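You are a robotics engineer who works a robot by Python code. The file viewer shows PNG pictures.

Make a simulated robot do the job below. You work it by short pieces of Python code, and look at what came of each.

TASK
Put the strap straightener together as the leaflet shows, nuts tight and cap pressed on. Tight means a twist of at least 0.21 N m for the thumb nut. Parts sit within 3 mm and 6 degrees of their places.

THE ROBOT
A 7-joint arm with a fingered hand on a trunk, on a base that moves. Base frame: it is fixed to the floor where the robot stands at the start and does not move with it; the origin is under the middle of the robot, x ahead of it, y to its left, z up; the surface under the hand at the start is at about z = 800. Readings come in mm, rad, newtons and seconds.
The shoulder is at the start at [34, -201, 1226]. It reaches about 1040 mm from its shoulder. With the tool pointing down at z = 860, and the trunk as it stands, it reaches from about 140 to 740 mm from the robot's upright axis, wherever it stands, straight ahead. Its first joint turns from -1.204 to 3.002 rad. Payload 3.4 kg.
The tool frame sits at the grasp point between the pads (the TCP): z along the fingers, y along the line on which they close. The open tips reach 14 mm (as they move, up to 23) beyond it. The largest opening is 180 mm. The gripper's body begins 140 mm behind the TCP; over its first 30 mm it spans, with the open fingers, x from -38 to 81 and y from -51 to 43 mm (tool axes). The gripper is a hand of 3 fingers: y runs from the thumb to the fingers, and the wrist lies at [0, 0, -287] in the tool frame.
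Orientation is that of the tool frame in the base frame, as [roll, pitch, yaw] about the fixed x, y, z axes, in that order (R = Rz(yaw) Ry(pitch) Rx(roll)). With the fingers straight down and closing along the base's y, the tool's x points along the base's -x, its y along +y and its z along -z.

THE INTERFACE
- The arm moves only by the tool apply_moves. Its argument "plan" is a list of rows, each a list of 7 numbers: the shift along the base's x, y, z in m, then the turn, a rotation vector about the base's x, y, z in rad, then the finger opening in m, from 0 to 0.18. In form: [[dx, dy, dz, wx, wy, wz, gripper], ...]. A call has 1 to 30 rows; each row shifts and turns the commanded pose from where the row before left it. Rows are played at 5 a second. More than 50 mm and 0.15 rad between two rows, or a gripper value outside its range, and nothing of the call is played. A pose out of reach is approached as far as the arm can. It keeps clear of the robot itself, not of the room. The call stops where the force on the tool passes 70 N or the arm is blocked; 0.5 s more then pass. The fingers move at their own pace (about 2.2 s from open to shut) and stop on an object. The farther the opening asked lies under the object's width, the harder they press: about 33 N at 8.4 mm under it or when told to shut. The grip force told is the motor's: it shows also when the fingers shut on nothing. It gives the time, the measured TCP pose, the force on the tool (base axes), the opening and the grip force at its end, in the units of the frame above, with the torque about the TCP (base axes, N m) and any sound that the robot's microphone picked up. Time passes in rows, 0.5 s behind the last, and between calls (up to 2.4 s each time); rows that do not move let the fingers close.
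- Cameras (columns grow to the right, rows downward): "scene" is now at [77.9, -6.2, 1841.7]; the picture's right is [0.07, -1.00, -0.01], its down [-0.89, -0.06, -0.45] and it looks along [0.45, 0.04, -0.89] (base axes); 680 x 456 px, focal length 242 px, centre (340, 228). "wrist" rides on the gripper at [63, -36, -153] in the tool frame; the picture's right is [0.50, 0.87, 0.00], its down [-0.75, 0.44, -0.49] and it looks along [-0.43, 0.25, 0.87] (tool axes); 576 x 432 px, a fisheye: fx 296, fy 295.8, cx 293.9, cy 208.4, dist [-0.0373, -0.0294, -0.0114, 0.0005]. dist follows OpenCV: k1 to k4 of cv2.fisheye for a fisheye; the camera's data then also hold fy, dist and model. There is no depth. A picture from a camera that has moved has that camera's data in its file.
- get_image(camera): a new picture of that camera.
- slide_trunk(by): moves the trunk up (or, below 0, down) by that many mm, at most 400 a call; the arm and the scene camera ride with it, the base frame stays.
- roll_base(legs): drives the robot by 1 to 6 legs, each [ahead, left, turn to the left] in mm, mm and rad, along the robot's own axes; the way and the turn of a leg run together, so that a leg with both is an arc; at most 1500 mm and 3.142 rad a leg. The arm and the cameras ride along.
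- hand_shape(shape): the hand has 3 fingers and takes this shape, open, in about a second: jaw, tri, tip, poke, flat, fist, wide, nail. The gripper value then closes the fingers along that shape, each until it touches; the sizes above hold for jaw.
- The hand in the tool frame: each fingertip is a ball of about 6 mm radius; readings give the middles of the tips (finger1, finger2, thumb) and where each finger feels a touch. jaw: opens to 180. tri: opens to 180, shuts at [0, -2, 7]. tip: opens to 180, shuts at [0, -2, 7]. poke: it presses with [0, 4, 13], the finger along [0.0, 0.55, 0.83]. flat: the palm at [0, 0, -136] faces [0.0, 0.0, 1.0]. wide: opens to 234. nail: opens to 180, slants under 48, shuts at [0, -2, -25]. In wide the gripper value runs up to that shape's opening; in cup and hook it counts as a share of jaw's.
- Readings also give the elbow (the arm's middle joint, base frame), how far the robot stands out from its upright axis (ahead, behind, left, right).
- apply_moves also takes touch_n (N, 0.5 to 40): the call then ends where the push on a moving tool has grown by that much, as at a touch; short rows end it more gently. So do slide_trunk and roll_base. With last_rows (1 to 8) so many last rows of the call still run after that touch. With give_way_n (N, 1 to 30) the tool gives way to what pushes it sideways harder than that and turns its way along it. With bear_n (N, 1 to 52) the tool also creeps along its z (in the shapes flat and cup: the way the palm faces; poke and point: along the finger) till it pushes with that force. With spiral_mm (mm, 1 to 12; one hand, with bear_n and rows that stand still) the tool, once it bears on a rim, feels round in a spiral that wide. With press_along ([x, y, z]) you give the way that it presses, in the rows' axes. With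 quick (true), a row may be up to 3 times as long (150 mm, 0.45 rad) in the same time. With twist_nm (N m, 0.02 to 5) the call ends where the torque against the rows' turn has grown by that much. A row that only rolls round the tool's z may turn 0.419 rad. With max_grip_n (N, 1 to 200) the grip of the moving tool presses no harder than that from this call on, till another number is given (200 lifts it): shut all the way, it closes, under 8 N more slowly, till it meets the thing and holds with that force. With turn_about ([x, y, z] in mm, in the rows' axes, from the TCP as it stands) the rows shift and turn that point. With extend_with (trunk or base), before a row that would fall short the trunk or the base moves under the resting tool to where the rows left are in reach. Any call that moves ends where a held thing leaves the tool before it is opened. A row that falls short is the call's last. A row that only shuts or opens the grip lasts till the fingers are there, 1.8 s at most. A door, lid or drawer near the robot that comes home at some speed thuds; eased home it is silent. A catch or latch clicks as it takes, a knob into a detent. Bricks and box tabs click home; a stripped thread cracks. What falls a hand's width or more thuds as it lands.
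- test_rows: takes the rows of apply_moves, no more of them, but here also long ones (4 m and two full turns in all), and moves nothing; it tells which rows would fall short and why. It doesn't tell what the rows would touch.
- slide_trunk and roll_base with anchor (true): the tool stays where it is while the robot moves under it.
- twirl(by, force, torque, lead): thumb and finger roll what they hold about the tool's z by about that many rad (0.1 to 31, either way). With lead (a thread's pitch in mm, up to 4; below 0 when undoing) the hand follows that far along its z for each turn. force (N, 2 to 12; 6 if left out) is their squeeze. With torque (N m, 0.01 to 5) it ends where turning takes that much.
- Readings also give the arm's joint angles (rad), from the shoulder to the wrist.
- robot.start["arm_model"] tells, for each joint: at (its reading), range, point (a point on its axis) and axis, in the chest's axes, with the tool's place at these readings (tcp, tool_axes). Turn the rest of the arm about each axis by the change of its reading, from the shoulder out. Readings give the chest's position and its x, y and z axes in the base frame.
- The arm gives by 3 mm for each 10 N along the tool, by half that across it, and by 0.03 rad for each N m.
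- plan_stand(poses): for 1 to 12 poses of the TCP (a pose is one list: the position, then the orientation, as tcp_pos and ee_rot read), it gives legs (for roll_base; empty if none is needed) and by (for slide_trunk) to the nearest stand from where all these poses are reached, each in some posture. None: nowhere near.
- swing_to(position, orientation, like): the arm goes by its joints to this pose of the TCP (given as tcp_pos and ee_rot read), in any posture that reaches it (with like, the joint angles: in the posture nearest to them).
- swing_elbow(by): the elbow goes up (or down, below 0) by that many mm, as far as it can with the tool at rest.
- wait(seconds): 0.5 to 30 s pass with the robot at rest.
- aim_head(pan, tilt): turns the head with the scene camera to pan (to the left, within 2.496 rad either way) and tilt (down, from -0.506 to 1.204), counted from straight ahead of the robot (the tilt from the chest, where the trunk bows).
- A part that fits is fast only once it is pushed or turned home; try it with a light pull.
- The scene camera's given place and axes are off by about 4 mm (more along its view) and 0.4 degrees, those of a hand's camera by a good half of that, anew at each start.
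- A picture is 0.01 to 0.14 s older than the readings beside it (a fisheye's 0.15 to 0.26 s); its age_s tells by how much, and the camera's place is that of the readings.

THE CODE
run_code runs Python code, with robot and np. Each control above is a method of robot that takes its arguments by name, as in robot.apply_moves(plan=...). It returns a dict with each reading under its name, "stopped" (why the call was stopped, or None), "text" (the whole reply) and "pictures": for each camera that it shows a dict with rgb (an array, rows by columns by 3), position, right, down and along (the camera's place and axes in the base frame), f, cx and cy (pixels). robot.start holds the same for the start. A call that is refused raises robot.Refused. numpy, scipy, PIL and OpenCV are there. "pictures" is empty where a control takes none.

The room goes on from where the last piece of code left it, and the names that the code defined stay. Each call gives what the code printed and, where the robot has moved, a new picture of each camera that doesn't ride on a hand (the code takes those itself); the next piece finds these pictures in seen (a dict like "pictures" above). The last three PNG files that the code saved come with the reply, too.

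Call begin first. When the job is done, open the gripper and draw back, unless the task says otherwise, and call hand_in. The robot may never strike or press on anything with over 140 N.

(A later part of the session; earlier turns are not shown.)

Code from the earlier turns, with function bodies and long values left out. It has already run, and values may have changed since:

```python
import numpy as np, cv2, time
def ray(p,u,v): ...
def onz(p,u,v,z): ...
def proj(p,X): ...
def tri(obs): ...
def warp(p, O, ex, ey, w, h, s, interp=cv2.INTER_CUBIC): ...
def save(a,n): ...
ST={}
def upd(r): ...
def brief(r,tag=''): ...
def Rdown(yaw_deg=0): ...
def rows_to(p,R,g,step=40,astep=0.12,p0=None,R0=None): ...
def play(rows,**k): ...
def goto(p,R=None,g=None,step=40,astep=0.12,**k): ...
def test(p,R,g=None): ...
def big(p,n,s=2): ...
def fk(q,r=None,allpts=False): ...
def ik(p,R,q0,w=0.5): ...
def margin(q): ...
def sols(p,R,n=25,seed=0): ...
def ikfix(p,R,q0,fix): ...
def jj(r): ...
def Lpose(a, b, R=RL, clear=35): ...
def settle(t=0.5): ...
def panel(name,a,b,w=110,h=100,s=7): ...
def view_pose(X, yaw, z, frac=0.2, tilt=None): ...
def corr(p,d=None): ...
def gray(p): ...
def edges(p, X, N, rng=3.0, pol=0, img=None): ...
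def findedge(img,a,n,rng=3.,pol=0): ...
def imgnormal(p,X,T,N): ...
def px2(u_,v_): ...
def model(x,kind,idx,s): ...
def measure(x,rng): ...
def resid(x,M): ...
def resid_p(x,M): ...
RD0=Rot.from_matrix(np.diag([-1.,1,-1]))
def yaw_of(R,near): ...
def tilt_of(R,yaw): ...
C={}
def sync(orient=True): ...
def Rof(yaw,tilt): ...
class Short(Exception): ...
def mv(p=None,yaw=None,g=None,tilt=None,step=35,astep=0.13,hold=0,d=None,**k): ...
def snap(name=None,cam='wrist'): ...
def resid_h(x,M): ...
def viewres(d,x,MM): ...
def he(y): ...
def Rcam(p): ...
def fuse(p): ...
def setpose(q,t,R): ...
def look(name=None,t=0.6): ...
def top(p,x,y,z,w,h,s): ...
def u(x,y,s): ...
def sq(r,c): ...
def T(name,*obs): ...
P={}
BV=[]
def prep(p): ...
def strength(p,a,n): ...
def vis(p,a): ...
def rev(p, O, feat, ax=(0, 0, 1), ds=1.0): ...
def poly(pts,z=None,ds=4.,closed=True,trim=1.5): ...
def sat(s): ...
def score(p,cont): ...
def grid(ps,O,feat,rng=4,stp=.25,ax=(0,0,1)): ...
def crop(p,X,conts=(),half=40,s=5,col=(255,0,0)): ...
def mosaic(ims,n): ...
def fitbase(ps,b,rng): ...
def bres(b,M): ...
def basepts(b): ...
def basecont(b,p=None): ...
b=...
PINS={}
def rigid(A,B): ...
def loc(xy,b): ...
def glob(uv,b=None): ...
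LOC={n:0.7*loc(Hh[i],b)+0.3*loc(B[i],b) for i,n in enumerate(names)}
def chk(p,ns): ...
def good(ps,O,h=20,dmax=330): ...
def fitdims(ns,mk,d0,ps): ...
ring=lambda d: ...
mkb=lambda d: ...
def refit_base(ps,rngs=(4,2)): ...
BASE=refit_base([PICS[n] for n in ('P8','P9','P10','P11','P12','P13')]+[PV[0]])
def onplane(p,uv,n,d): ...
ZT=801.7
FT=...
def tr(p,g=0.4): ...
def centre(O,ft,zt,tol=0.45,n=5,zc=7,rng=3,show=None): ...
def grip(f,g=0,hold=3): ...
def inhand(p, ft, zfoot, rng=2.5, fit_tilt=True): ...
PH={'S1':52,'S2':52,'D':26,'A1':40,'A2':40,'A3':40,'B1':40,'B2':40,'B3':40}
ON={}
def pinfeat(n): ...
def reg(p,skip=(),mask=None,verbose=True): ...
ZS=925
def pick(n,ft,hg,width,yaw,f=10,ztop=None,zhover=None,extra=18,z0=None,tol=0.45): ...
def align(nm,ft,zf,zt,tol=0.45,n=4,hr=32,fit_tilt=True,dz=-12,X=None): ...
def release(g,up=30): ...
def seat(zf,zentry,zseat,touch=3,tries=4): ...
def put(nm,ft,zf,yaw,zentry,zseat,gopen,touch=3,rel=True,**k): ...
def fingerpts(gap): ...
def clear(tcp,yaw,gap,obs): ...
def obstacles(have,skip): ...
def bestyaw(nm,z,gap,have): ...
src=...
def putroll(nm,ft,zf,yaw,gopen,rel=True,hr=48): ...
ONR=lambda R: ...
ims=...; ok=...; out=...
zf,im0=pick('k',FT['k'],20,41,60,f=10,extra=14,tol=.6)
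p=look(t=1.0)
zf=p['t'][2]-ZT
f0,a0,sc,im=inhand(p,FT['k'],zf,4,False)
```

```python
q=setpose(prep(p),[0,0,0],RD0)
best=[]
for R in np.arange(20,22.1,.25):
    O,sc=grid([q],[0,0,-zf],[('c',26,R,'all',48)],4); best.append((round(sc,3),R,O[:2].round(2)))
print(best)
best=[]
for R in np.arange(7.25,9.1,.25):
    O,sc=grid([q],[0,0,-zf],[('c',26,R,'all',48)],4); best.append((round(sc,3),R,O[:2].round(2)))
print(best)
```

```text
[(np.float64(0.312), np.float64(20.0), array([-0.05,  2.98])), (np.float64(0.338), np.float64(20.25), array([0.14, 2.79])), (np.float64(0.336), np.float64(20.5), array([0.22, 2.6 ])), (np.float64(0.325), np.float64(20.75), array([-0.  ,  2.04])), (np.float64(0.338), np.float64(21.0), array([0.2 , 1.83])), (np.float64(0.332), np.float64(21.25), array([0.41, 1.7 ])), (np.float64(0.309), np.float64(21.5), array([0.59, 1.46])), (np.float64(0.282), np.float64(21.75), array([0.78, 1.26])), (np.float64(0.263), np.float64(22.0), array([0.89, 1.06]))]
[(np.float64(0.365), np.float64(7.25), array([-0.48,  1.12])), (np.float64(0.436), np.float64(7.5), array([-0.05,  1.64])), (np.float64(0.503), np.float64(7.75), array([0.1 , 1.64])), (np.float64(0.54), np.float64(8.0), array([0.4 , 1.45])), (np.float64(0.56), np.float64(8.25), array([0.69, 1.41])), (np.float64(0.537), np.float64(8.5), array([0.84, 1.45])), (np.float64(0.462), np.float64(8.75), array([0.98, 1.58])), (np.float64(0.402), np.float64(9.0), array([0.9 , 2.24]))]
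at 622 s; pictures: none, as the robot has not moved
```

```python
FT['k']=[('c',26,21.2,'all',36),('c',26,8.25,'all',36)]
s_=open('h10.py').read().replace("abs(r['finger_gap']-width)<5.5","abs(r['finger_gap']-width+2)<6.5")
open('h10.py','w').write(s_); exec(s_); exec(open('h11.py').read())
src=r'''
def seat(zf,zentry,zseat,touch=3,tries=4,slack=1.2):
    for i in range(tries):
        r=mv([None,None,zseat+zf-4],step=2,touch_n=touch+i)
        p=look(t=0.7); foot=p['t'][2]-zf; Fm=np.array(ST['r']['mean force']); print('   foot z %.1f (seat %.1f)'%(foot,zseat),Fm,ST['r']['finger_gap'])
        if foot<zseat+slack or foot>zentry-3.5: break
        if np.linalg.norm(Fm[:2])>1: mv(d=[*np.clip(Fm[:2]*.3,-1,1),0])
    return foot<zseat+slack+.3,p
def putroll(nm,ft,zf,yaw,gopen,rel=True,hr=48,slack=1.2):
    X=glob(LOC[nm]); mv([X[0],X[1],ZS],yaw); mv([None,None,860+zf],step=15)
    q,e,im=align(nm,ft,zf,860+zf,tol=1.0,hr=hr,fit_tilt=False,dz=0); assert np.linalg.norm(e)<2
    r=mv([None,None,849.5+zf],step=2,touch_n=3); assert not r['stopped']
    q,e,im=align(nm,ft,zf,849.5+zf,tol=.5,n=5,hr=hr,fit_tilt=False,dz=0); assert np.linalg.norm(e)<1
    ok,p=seat(zf,846.3,818.7,slack=slack); im2=crop(p,p['t'],half=60,s=4); print(nm,ok)
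    if ok and rel: release(gopen)
    return ok,[im,im2]
'''
open('h13.py','w').write(src); exec(src)
mv(d=[0,0,16],step=8); r=mv([None,None,ZS]); brief(r)
ok,ims=putroll('B3',FT['k'],zf,39,50,hr=54); out=[ims[0]]+ims; save(mosaic(out,3),'a.png'); assert ok
ON['B3']=ONR(21.2)
zf,im0=pick('y1',FT['y'],22,36,87,f=10,extra=14,tol=.6)
ok,ims=putroll('B1',FT['y'],zf,87,41,rel=False,slack=4); out+=[im0]+ims; save(mosaic(out,3),'a.png')
```

```text
p [570.  219.1 923.2] rot [-3.139  0.001 -2.087] F [0.2, 0.0, 0.5] T [0.02, -0.05, 0.04] gap 35.3 gf 6.7 stop: None
   reg [-0.06 -0.67  0.1  -0.58 -0.47 -0.54] sd [0.13 0.16 0.24] 137 ['S2', 'B1']
   align foot [-0.68  1.24] ax [-0. -0.] sc 0.44 err [ 1.53 -0.24] 0.6 gap 35.5
   align foot [-0.7   1.23] ax [-0.001  0.   ] sc 0.44 err [ 0.8  -0.18] 1.1 gap 35.5
   reg [-0.82 -0.21  0.03 -0.48 -0.53 -0.83] sd [0.12 0.14 0.22] 137 ['S2', 'A3', 'B1', 'B2']
   align foot [-0.22  0.71] ax [-0.  0.] sc 0.48 err [0.47 1.04] 0.7 gap 35.7
   align foot [-0.29  0.76] ax [-0.     0.001] sc 0.43 err [-0.36  0.07] -0.1 gap 35.7
   ! ["stopped in row 18: the force on the tool changed by as much as was asked; the commanded pose now lies on the row's line, as far along as the tool got"]
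   foot z 818.8 (seat 818.7) [0.2  0.03 1.24] 35.1
B3 True
y1 seen [689.7  55.5] moved [ 0.4 -0.7] sc 0.75
   centre [689.51  56.58] sc 0.75 err [0.45 0.63] -1.8 tilt [1.8 0.8]
   centre [690.35  55.77] sc 0.78 err [-0.02 -0.38] -0.2 tilt [1.  1.8]
grip p [691.4  55.3 831.7] rot [ 3.139  0.002 -1.618] F [0.0, -0.8, 0.6] T [0.0, 0.02, -0.04] gap 32.2 gf 6.9 stop: None
   reg [-0.23  0.34  0.43 -0.1   0.11 -0.05] sd [0.14 0.21 0.27] 70 ['A2', 'A3', 'B2']
   align foot [-0.63 -0.78] ax [ 0.002 -0.003] sc 0.70 err [ 0.35 -0.96] -1.6 gap 30.3
   align foot [-0.79 -0.48] ax [ 0.002 -0.002] sc 0.70 err [0.69 0.12] -0.4 gap 30.2
   reg [ 0.44 -1.06  0.07 -0.08 -0.08  0.37] sd [0.12 0.21 0.25] 71 ['S1', 'A2', 'A3', 'B2']
   align foot [-0.66 -0.8 ] ax [ 0.002 -0.002] sc 0.73 err [-1.    0.45] -2.8 gap 30.3
   align foot [-0.67 -0.82] ax [ 0.001 -0.002] sc 0.70 err [ 0.08 -0.41] -0.2 gap 30.3
   ! ["stopped in row 17: the force on the tool changed by as much as was asked; the commanded pose now lies on the row's line, as far along as the tool got"]
   foot z 820.2 (seat 818.7) [0.08 0.14 1.1 ] 32.2
B1 True
at 666 s; pictures: scene, a.png
```

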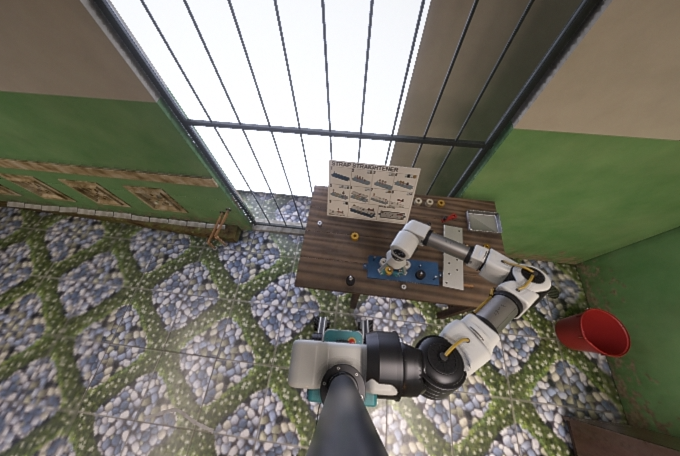

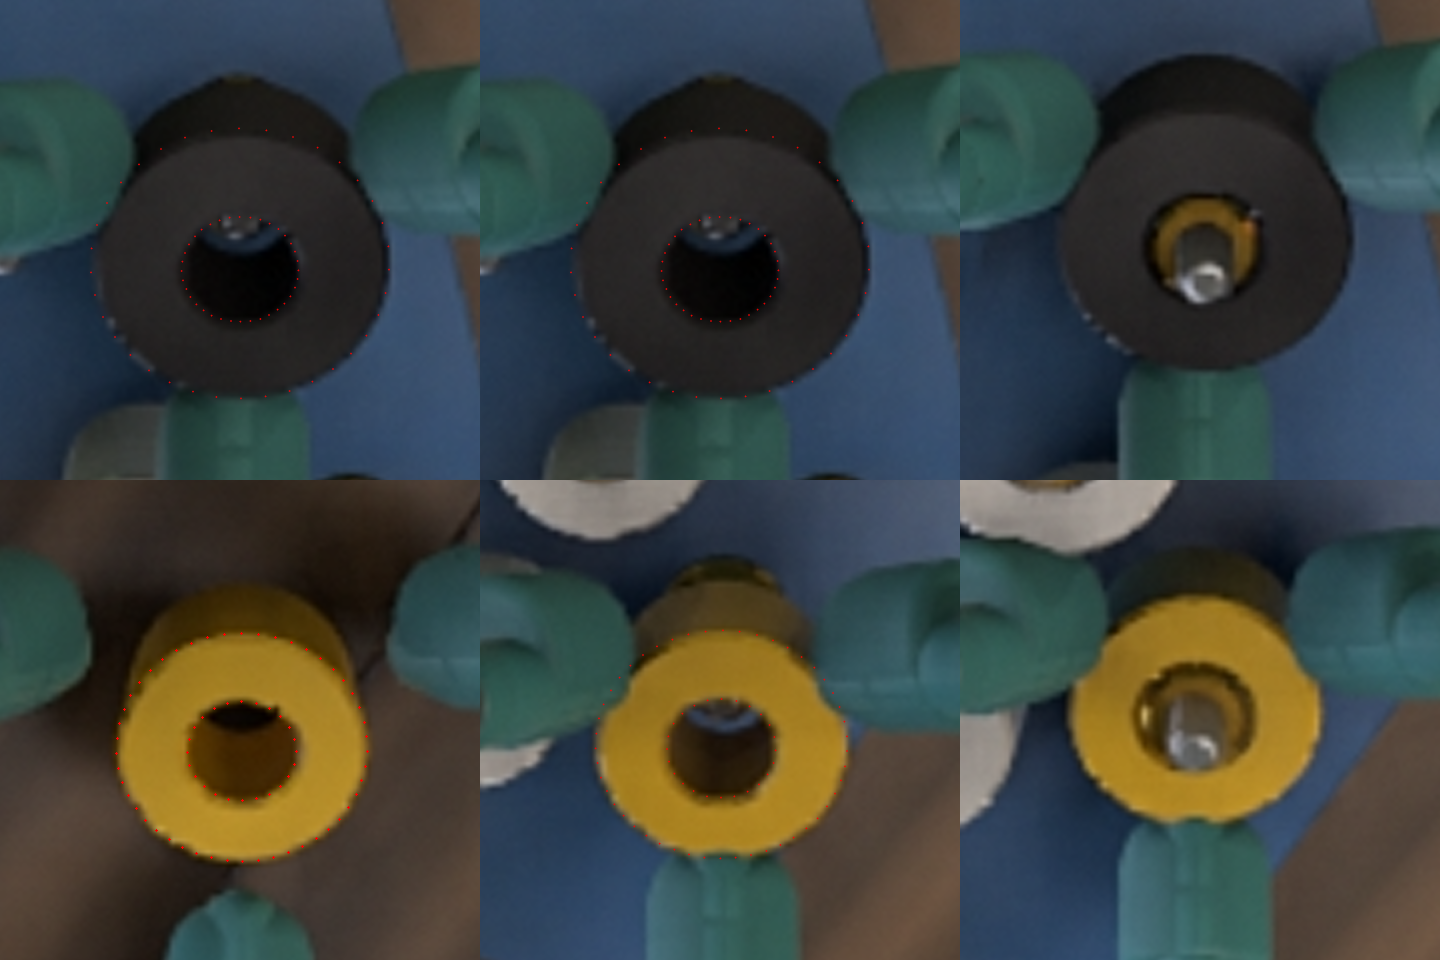

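```python
mv(g=41,hold=1); p=look(); brief(ST['r']); out=[crop(p,p['t'],half=60,s=4)]
mv(d=[0,0,30],step=6); p=look(); out.append(crop(p,p['t']-[0,0,30],half=60,s=4)); out.append(out[-1]*0)
ON['B1']=ONR(18)
zf,im0=pick('y2',FT['y'],22,36,87,f=10,extra=14,tol=.6)
ok,ims=putroll('B2',FT['y'],zf,87,41,slack=4); out+=[im0]+ims; save(mosaic(out,3),'a.png')
if ok:
    ON['B2']=ONR(18)
    p_,R_=view_pose([505,-95,815],60,915,.25); mv(p_,60,g=150); p=look('ov4'); tr(p); big(p,'b.png',2.5)
```

```text
p [488.6 -42.8 848.4] rot [ 3.14   0.002 -1.617] F [-0.4, -0.2, 0.3] T [0.02, -0.06, 0.0] gap 40.6 gf 0.1 stop: None
y2 seen [660.6 121. ] moved [ 0.5 -0.5] sc 0.73
   centre [660.39 123.05] sc 0.79 err [-0.1  -0.32] -0.1 tilt [2.1 1.7]
grip p [661.7 123.5 830.1] rot [ 3.14   0.002 -1.617] F [-0.4, 0.7, 0.0] T [0.02, -0.03, -0.01] gap 31.6 gf 9.8 stop: None
   reg [ 0.39 -0.06  0.61 -0.12 -0.23 -0.34] sd [0.12 0.21 0.23] 92 ['S1', 'D', 'A1', 'A3', 'B3']
   align foot [0.05 0.83] ax [ 0.002 -0.002] sc 0.68 err [ 0.82 -0.27] 0.1 gap 31.4
   reg [-0.97 -0.03  0.04 -0.28  0.17  0.19] sd [0.11 0.21 0.22] 91 ['S1', 'D', 'A1', 'A3', 'B3']
   align foot [0.11 0.89] ax [ 0.001 -0.002] sc 0.73 err [ 1.16 -0.28] 0.8 gap 31.3
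   align foot [0.1 0.9] ax [ 0.001 -0.001] sc 0.74 err [-0.25  0.05] 0.2 gap 31.3
   ! ["stopped in row 18: the force on the tool changed by as much as was asked; the commanded pose now lies on the row's line, as far along as the tool got"]
   foot z 817.9 (seat 818.7) [ 0.23 -0.07  1.5 ] 31.5
B2 True
at 701 s; pictures: scene, a.png, b.png
```

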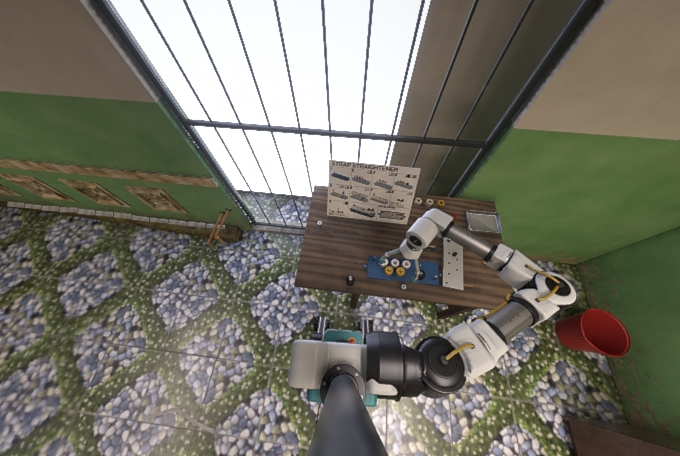

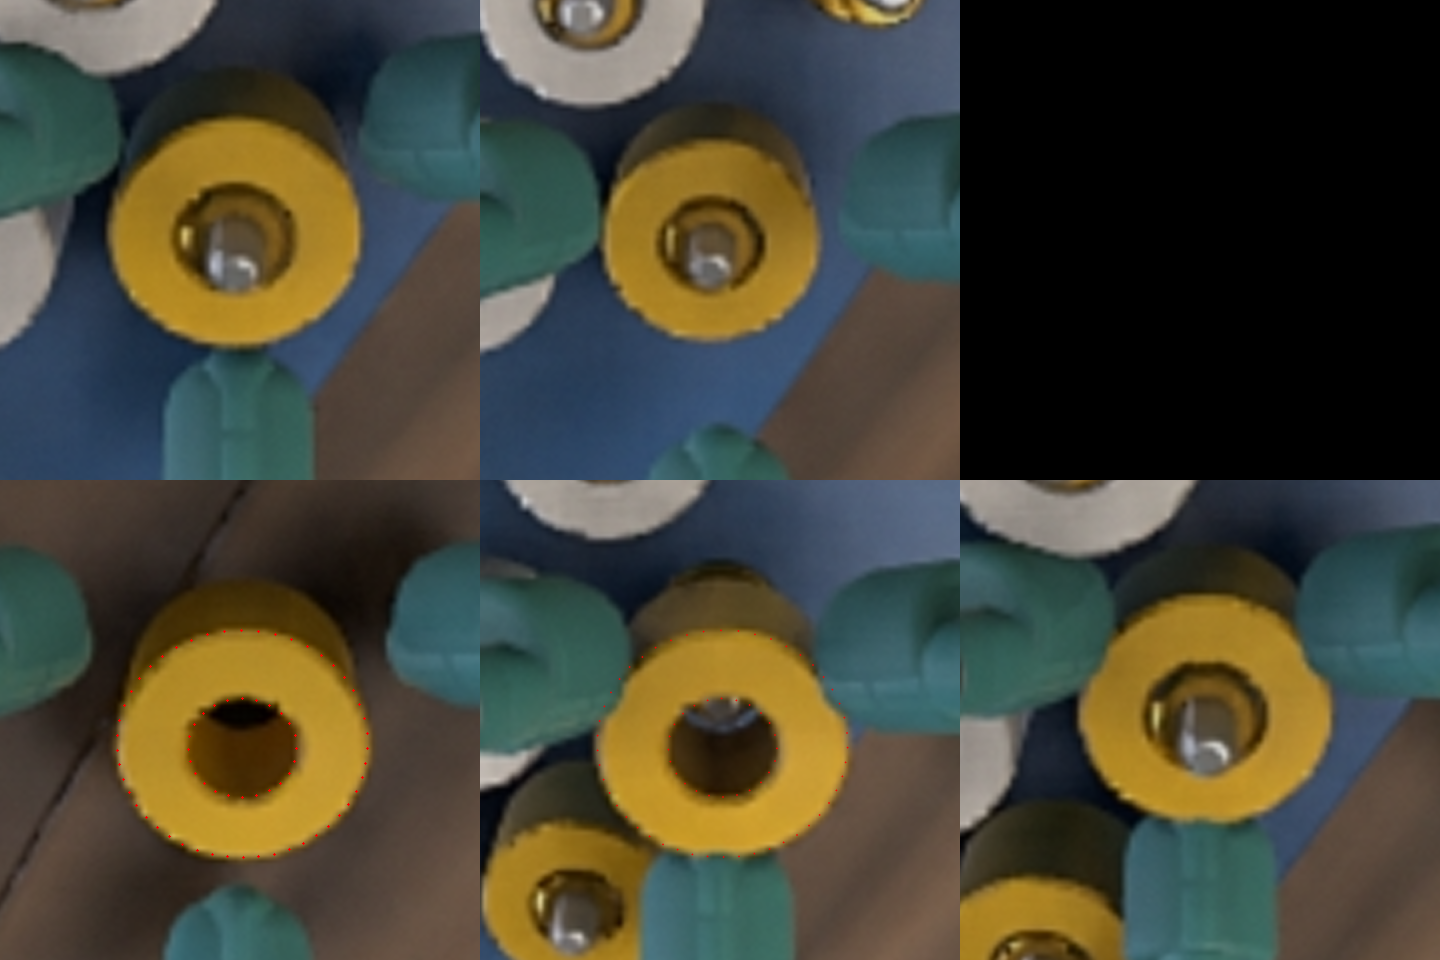

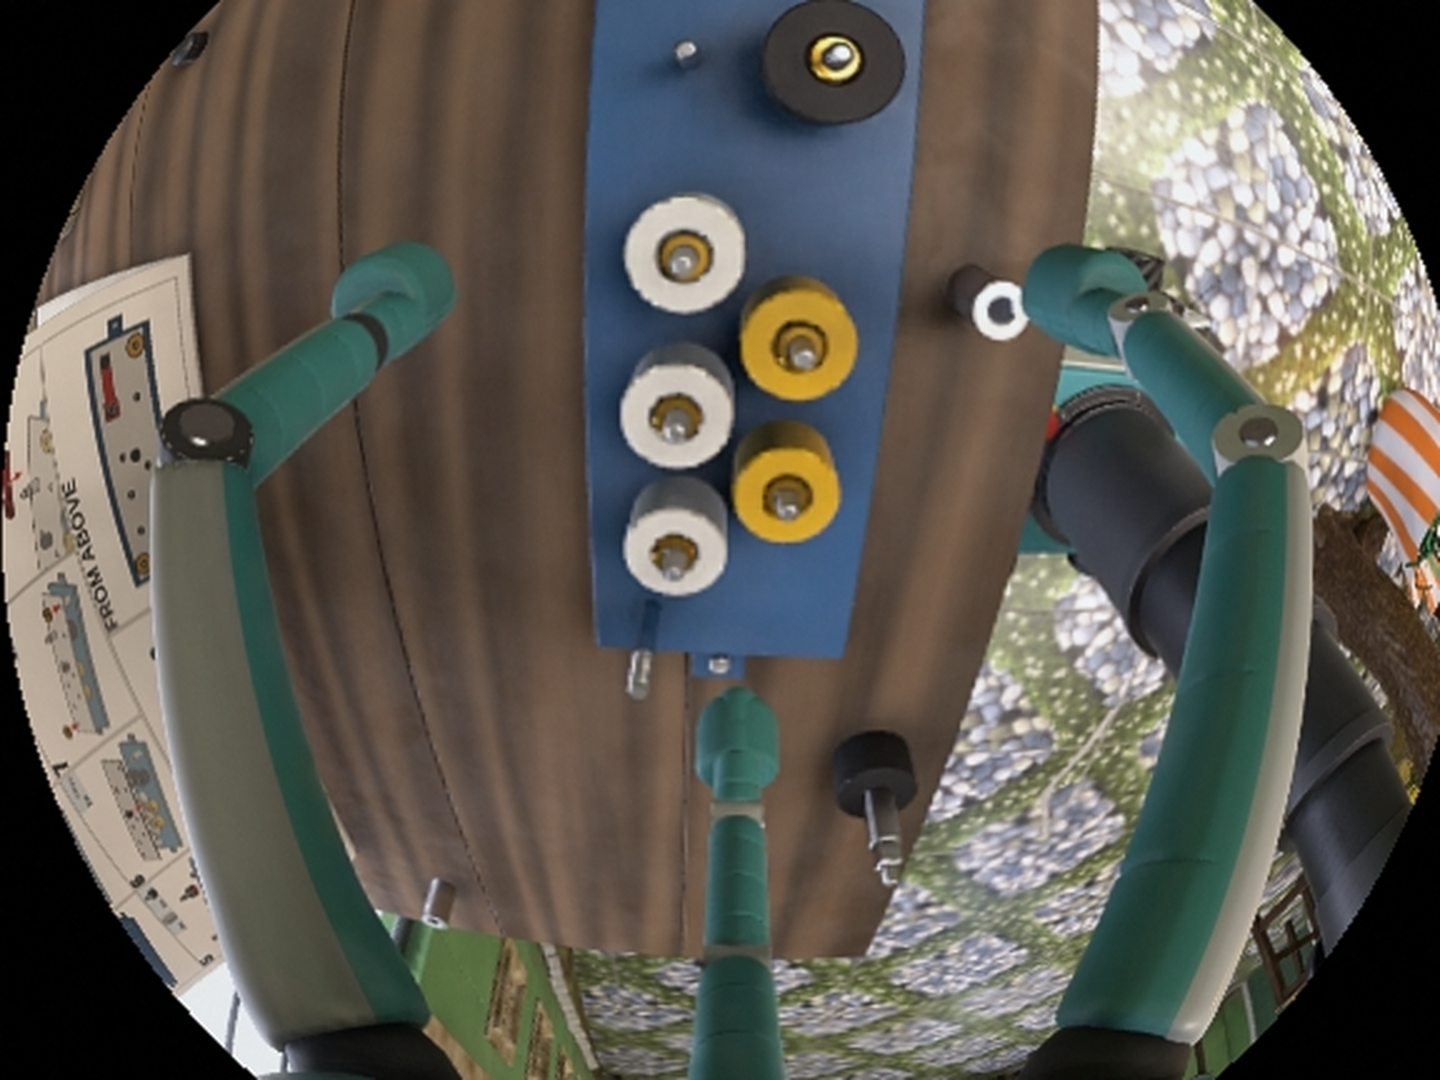

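```python
ims=[]
for nm in ('S1','S2'):
    O=PINS[nm]; g=good(BV,O,52,280)
    res=[]
    for h in np.arange(49,56,1.):
        for R in (3.75,4.25,4.75):
            Q,sc=grid(g,O,[('c',h,R,'all',24),('s',h-16,h-2,R,8)],1.5); res.append((round(sc,3),h,R,loc(Q,b).round(2)))
    res.sort(key=lambda a:-a[0]); print(nm,len(g),res[:4],LOC[nm])
    h,R=res[0][1:3]
    for p in g[:4]: ims.append(crop(p,O+[0,0,45],[rev(p,glob(res[0][3],b),[('c',h,R,'all',24)])],half=20,s=9))
save(mosaic(ims,4),'a.png')
for yw in (20,40,60): print(test([720,304,835],Rdown(yw),40).split('\n')[0])
print(ik(np.array([720,304,835.]),Rdown(40),ST['r']['joint angles']))
```

```text
S1 6 [(np.float64(0.452), np.float64(53.0), 3.75, array([-139.97,   30.15])), (np.float64(0.452), np.float64(54.0), 3.75, array([-139.86,   30.13])), (np.float64(0.438), np.float64(55.0), 3.75, array([-139.6 ,   30.24])), (np.float64(0.429), np.float64(52.0), 3.75, array([-140.13,   30.19]))] [-139.343   30.193]
S2 5 [(np.float64(0.517), np.float64(55.0), 3.75, array([139.48, -29.79])), (np.float64(0.513), np.float64(54.0), 3.75, array([139.41, -30.03])), (np.float64(0.501), np.float64(53.0), 3.75, array([139.82, -30.95])), (np.float64(0.483), np.float64(52.0), 3.75, array([139.89, -31.19]))] [139.064 -30.227]
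every row is in reach
every row is in reach
every row is in reach
(array([ 1.286, -0.155, -1.518,  0.571, -1.814,  1.378,  1.611]), np.float64(0.006360718372756855))
at 701 s; pictures: scene, a.png
```

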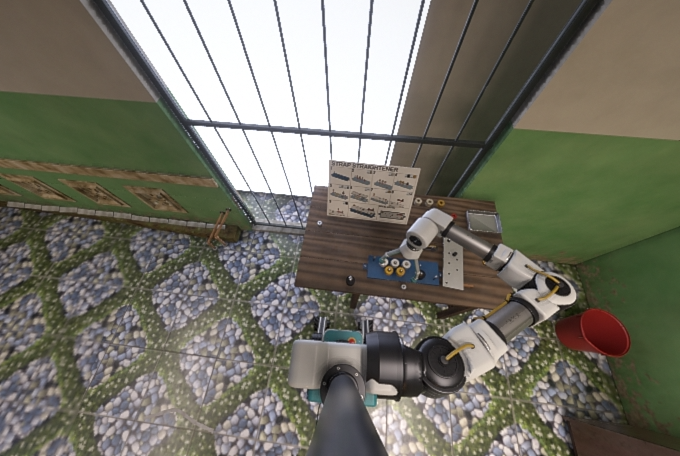

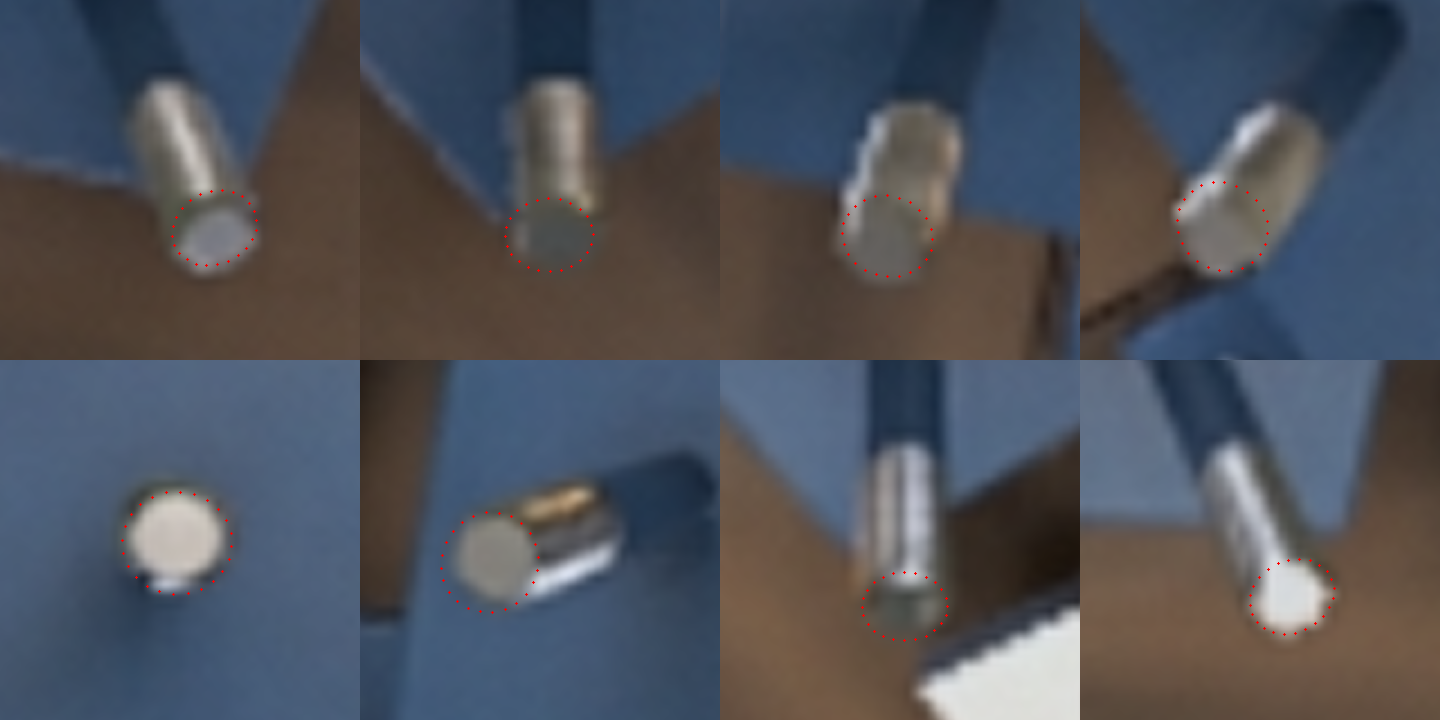

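```python
LOC['S1']=np.array([-139.6,30.2]); LOC['S2']=np.array([139.3,-30.2]); PH['S1']=PH['S2']=54
ON['S1']=ON['S2']=[('s',6,51,4.0,18),('c',54,3.2,'all',12)]
zf,im0=pick('sp1',FT['s'],24,20,50,f=10,extra=14,tol=.5)
ok,ims=put('S1',FT['s'],zf,42,869.7,815.7,30,fit_tilt=False,hr=34); save(mosaic([im0]+ims,3),'a.png')
```

```text
sp1 seen [719.7 304.7] moved [-0.4  1.2] sc 0.73
   centre [720.38 305.09] sc 0.75 err [-0.75 -0.45] -0.0 tilt [-0.4  1.5]
   centre [719.81 304.4 ] sc 0.77 err [-0.14  0.08] 1.0 tilt [-0.4  0.7]
grip p [721.1 304.5 832.2] rot [-3.141 -0.001 -2.26 ] F [-0.2, 0.0, 1.5] T [0.03, 0.0, 0.03] gap 15.2 gf 10.5 stop: None
   reg [ 0.03 -0.59  0.04 -0.08  0.08 -0.14] sd [0.16 0.22 0.32] 53 ['A1', 'A2', 'B1']
   align foot [1.02 1.03] ax [ 0.003 -0.   ] sc 0.79 err [1.74 0.99] 0.3 gap 16.7
   align foot [0.17 0.84] ax [ 0.003 -0.   ] sc 0.75 err [-0.44 -1.05] -0.2 gap 16.9
   align foot [0.18 0.85] ax [ 0.003 -0.   ] sc 0.76 err [-0.43 -0.06] 0.0 gap 16.9
   ! ["stopped in row 22: the force on the tool changed by as much as was asked; the commanded pose now lies on the row's line, as far along as the tool got"]
   foot z 833.4 (seat 815.7) [ 0.69  1.53 -0.61] 15.9
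   ! ["stopped in row 11: the force on the tool changed by as much as was asked; the commanded pose now lies on the row's line, as far along as the tool got"]
   foot z 814.4 (seat 815.7) [0.24 0.59 1.6 ] 16.4
S1 True
at 736 s; pictures: scene, a.png
```

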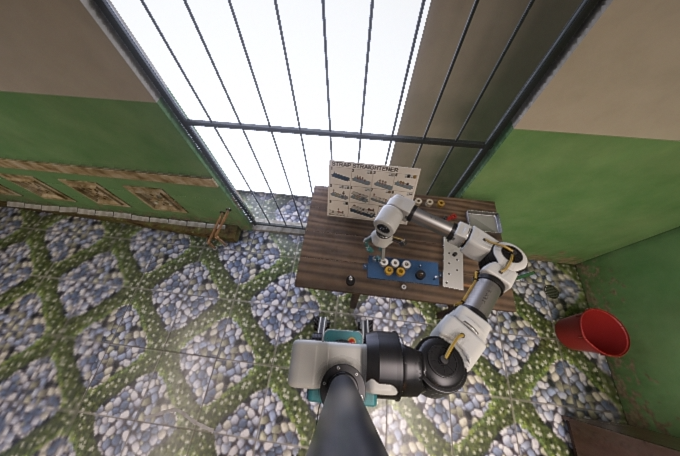

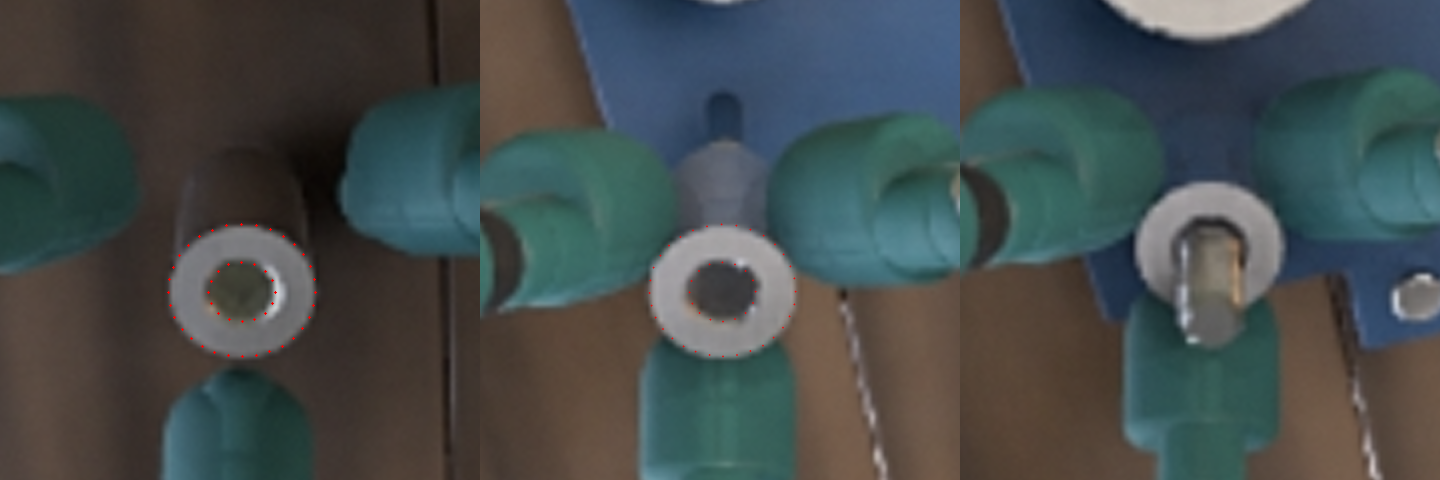

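```python
ONS=[('c',32.8,10.2,'all',14),('s',37,51,4.0,10),('c',54,3.2,'all',12)]
ON['S1']=ONS
zf,im0=pick('sp2',FT['s'],24,20,150,f=10,extra=12,tol=.5,zhover=880)
ok,ims=put('S2',FT['s'],zf,108,869.7,815.7,32,fit_tilt=False,hr=34); save(mosaic([im0]+ims,3),'a.png')
if ok: ON['S2']=ONS
print(ST['r']['joint angles'])
```

```text
sp2 seen [ 417.6 -106.8] moved [-0.5 -0.5] sc 0.98
   centre [ 417.76 -106.93] sc 0.97 err [0.67 0.48] -0.6 tilt [ 3.9 -3.2]
   centre [ 417.9  -107.05] sc 0.97 err [0.71 0.35] -0.7 tilt [ 3.9 -3.2]
   centre [ 417.9  -106.79] sc 0.99 err [-0.27  0.51] 0.5 tilt [ 4.3 -3. ]
   centre [ 418.58 -105.78] sc 0.99 err [-1.07 -0.48] 0.6 tilt [ 4.1 -2.3]
   centre [ 418.61 -107.16] sc 0.98 err [ 0.12 -0.27] 0.9 tilt [ 3.9 -3.2]
grip p [ 418.4 -106.   831.8] rot [-3.137 -0.002 -0.524] F [0.3, -1.0, 0.4] T [0.01, 0.03, 0.0] gap 13.9 gf 6.8 stop: None
   reg [-0.52 -0.34  0.33  0.23 -0.05  0.84] sd [0.18 0.43 0.33] 95 ['D', 'A1', 'A2']
   align foot [-0.07  1.9 ] ax [-0.001 -0.001] sc 0.97 err [2.34 2.13] -0.6 gap 14.3
   align foot [-0.08  1.89] ax [ 0.    -0.001] sc 0.98 err [ 0.45 -0.86] -0.1 gap 14.3
   align foot [-0.08  1.89] ax [ 0.    -0.001] sc 0.99 err [0.53 0.03] -0.1 gap 14.4
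   align foot [0.14 1.6 ] ax [ 0.    -0.001] sc 0.96 err [-0.66  0.23] 0.5 gap 14.0
   ! ["stopped in row 30: the force on the tool changed by as much as was asked; the commanded pose now lies on the row's line, as far along as the tool got"]
   foot z 814.0 (seat 815.7) [0.21 0.35 1.82] 14.2
S2 True
[1.328, 1.522, -1.543, 1.984, -1.681, 1.368, 0.152]
at 771 s; pictures: scene, a.png
```

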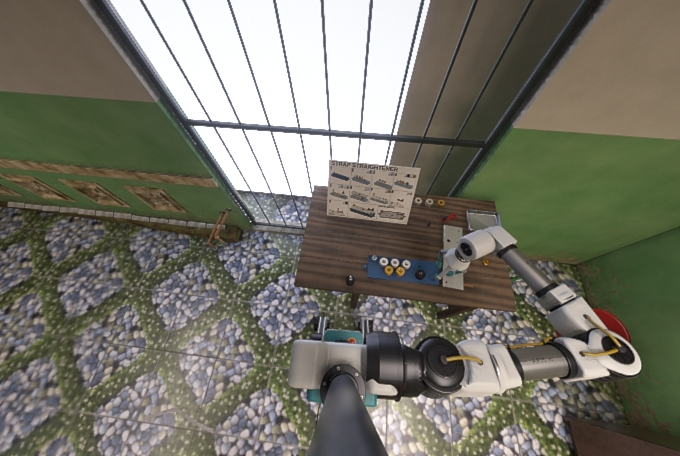

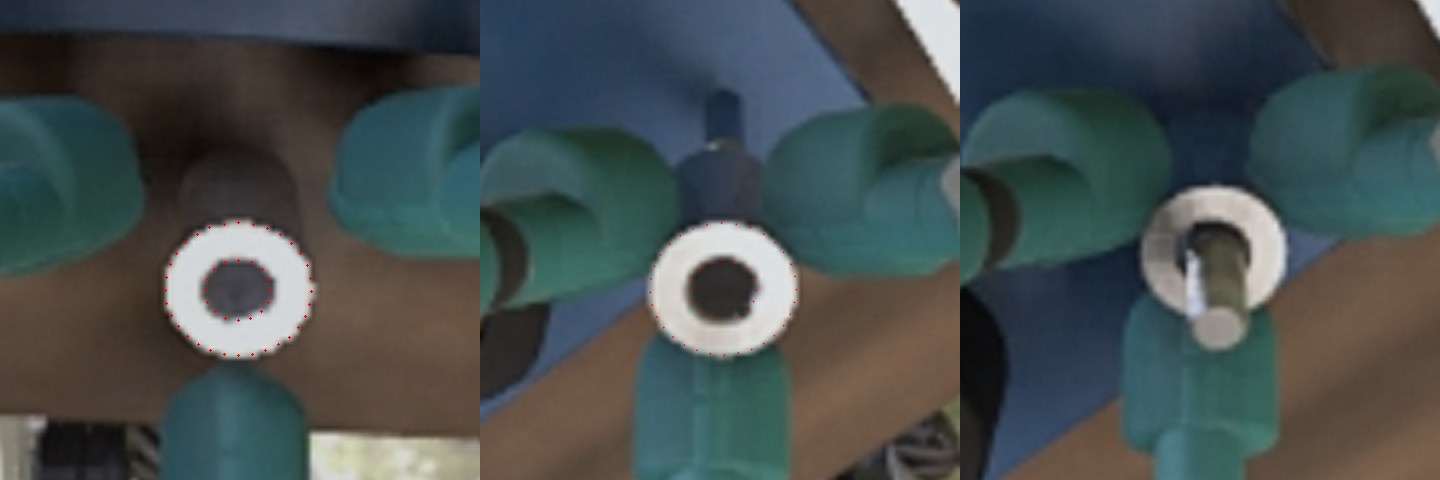

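```python
r=mv([500,-150,ZS],90,g=150,step=20); jj(r)
DVW=[]
for yaw,fr,z in ((60,.5,905),(20,.55,905),(110,.55,905),(170,.55,905),(230,.5,905),(120,.05,905),(60,.05,905)):
    p_,R_=view_pose([434.6,133.5,865],yaw,z,fr); mv([None,None,max(C['p'][2],905)]); r=mv(p_,yaw); p=look(); tr(p); DVW.append(p)
jj(r)
save(mosaic([crop(p,[434.6,133.5,850],half=65,s=4) for p in DVW[:6]],3),'a.png')
save(mosaic([top(p,434.6,133.5,872,30,30,16) for p in DVW[1:7]],3),'b.png')
```

```text
q [1.401, 1.281, -1.585, 2.011, -1.702, 1.428, 0.73] el [263.3, -404.6, 1275.5] ch [108.9, 150.1, 1301.1]
    q [1.23, 0.368, -1.508, 1.984, -1.902, 1.641, 2.114] el [471.5, -156.6, 1179.0] ch [109.3, 151.8, 1305.3]
at 797 s; pictures: scene, a.png, b.png
```

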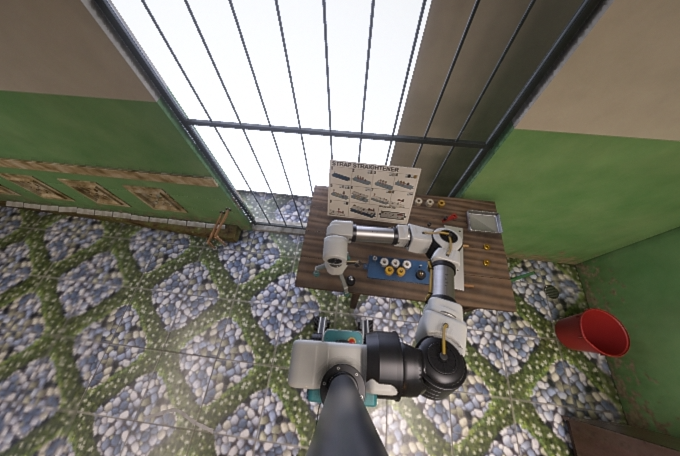

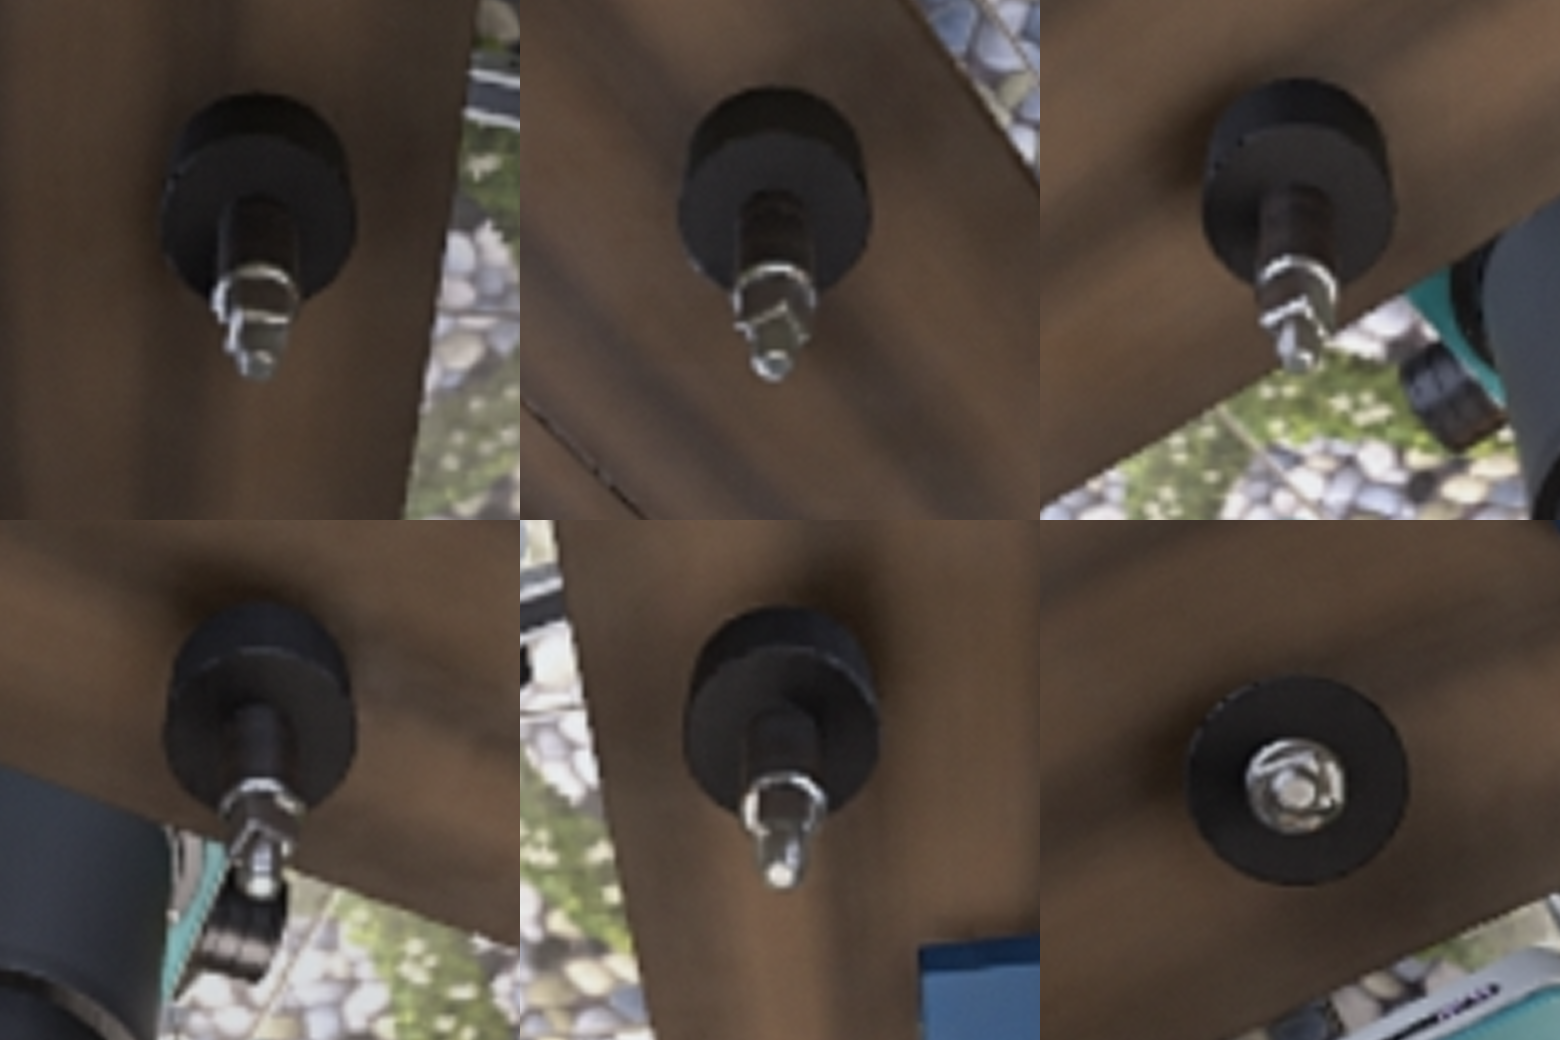

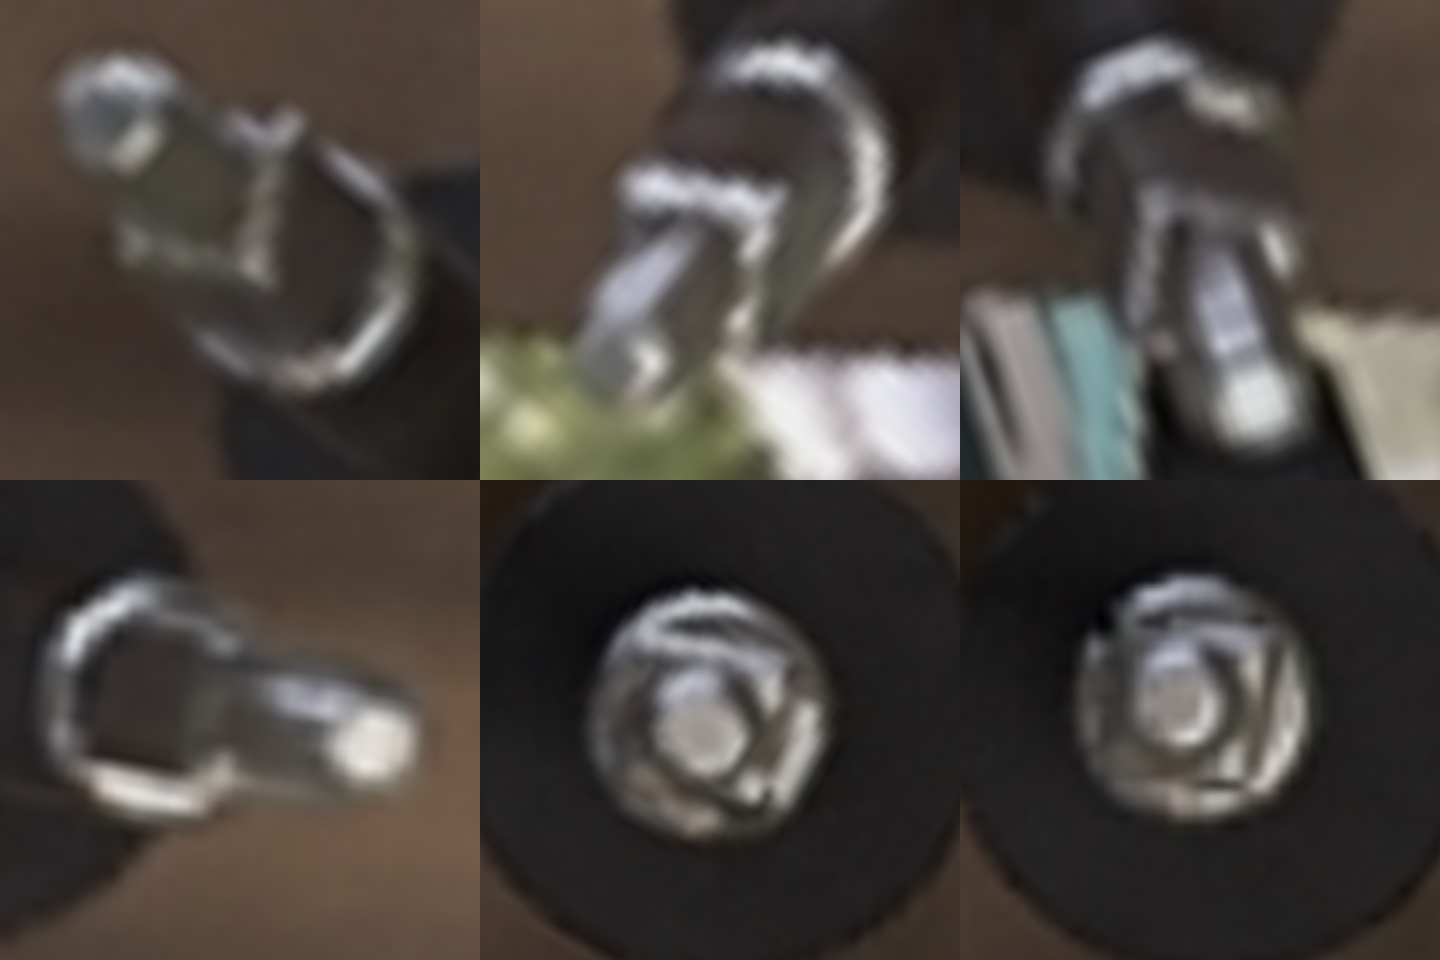

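```python
O=np.array([434.6,133.5,ZT])
def scan(ps,O,mk,hs,rs,rng=1.5):
    res=[]
    for h in hs:
        for R in rs:
            Q,sc=grid(ps,O,mk(h,R),rng,.5); res.append((round(float(sc),3),float(h),float(R),Q[:2].round(2).tolist()))
    res.sort(key=lambda a:-a[0]); return res[:3]
print('roller',scan(DVW,O,lambda h,R:[('c',h,R,(-2.3,2.3),48)],np.arange(24,32.),[20,20.5,21,21.5],2.5))
print('roller foot',scan(DVW[:5],O,lambda h,R:[('c',h,R,'near',48)],np.arange(-1,5.),[20.5,21,21.5]))
print('shoulder',scan(DVW,O,lambda h,R:[('c',h,R,(-2,2),32)],np.arange(55,66.),[7.5,8,8.5]))
print('tip',scan(DVW,O,lambda h,R:[('c',h,R,'all',16)],np.arange(78,88.),[2,2.5,3]))
def sqc(c,z,a,th):
    e1=np.array([np.cos(th),np.sin(th),0]); e2=np.array([-e1[1],e1[0],0]); c=np.array([c[0],c[1],z])
    return poly([c+a*(sx*e1+sy*e2) for sx,sy in ((-1,-1),(1,-1),(1,1),(-1,1))],ds=1,trim=1)
res=[]
for z in np.arange(868,877.):
    for a in (4.5,5,5.5,6):
        for th in np.arange(-20,1,2.):
            res.append((round(sum(score(p,sqc(O,z,a,np.radians(th)))/len(sqc(O,z,a,0)[0]) for p in DVW),3),z,a,th))
res.sort(key=lambda a:-a[0]); print(np.array(res[:8]))
```

```text
roller [(0.327, 30.0, 21.0, [435.08, 134.02]), (0.325, 29.0, 21.0, [434.96, 133.98]), (0.323, 31.0, 20.5, [434.83, 133.66])]
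roller foot [(0.416, 3.0, 20.5, [435.19, 133.84]), (0.415, 4.0, 21.0, [435.25, 133.86]), (0.414, 2.0, 20.5, [435.2, 133.93])]
shoulder [(0.76, 62.0, 7.5, [435.33, 134.09]), (0.758, 61.0, 7.5, [435.26, 134.16]), (0.725, 63.0, 8.0, [435.58, 134.06])]
tip [(0.586, 86.0, 2.0, [434.72, 133.9]), (0.58, 85.0, 2.5, [434.86, 134.02]), (0.573, 86.0, 2.5, [434.73, 134.06])]
[[  3.258 876.      4.5     0.   ]
 [  3.224 876.      4.5    -4.   ]
 [  3.214 876.      4.5   -16.   ]
 [  3.214 876.      4.5    -6.   ]
 [  3.196 876.      4.5   -18.   ]
 [  3.169 876.      4.5   -20.   ]
 [  3.092 876.      5.     -6.   ]
 [  3.052 875.      4.5   -16.   ]]
at 797 s; pictures: none, as the robot has not moved
```

```python
ZS=945
P['dr'][:2]=[435.1,134.0]
FT['d']=[('c',29,21.,(-2.3,2.3),48),('c',3,20.8,'near',40),('c',61.5,7.6,(-2,2),24),('c',85.5,2.3,'all',8)]
zf,im0=pick('dr',FT['d'],22,42,80.7,f=14,extra=14,tol=.6,zhover=905)
X=glob(LOC['D']); mv([X[0],X[1],ZS],87); mv([None,None,849+zf],step=15)
p=look(); f0,a0,sc,im=inhand(p,FT['d'],zf,4,True); print(f0,a0,sc); print(inhand(p,FT['d'],zf,4,False)[:3])
q=reg(p,skip=['D'],mask=[(proj(p,p['t']),56),(proj(p,p['t']+[0,0,45]),25)]); print(q['t']+q['Rt'].apply(f0),X)
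save(crop(q,q['t'],[basecont(BASE)]+[rev(q,glob(LOC[n]),pinfeat(n)) for n in PH],half=150,s=4),'a.png'); save(im,'b.png')
```

```text
dr seen [434.6 134.1] moved [-0.5  0.1] sc 0.47
   centre [434.07 134.73] sc 0.41 err [ 0.36 -0.12] -1.3 tilt [ 1.3 -3.2]
   centre [434.48 134.76] sc 0.46 err [-0.37  0.04] -0.4 tilt [ 2.  -2.6]
grip p [435.6 134.4 830.2] rot [-3.139  0.002 -1.728] F [-0.5, 0.3, -1.1] T [0.0, -0.02, 0.02] gap 37.2 gf 13.9 stop: None
[ 0.478  1.28  28.565] [-0.009 -0.006 -1.   ] 0.4694116286526954
(array([ 0.021,  0.898, 28.565]), array([ 0.,  0., -1.]), np.float64(0.4694116286526954))
   reg [-0.11 -0.68  0.24 -0.55  0.21 -0.21] sd [0.19 0.15 0.24] 80 ['S1', 'S2', 'A1', 'A2', 'A3', 'B1']
[ 519.578 -189.726  849.083] [ 520.902 -187.741  815.703]
at 815 s; pictures: scene, a.png, b.png
```

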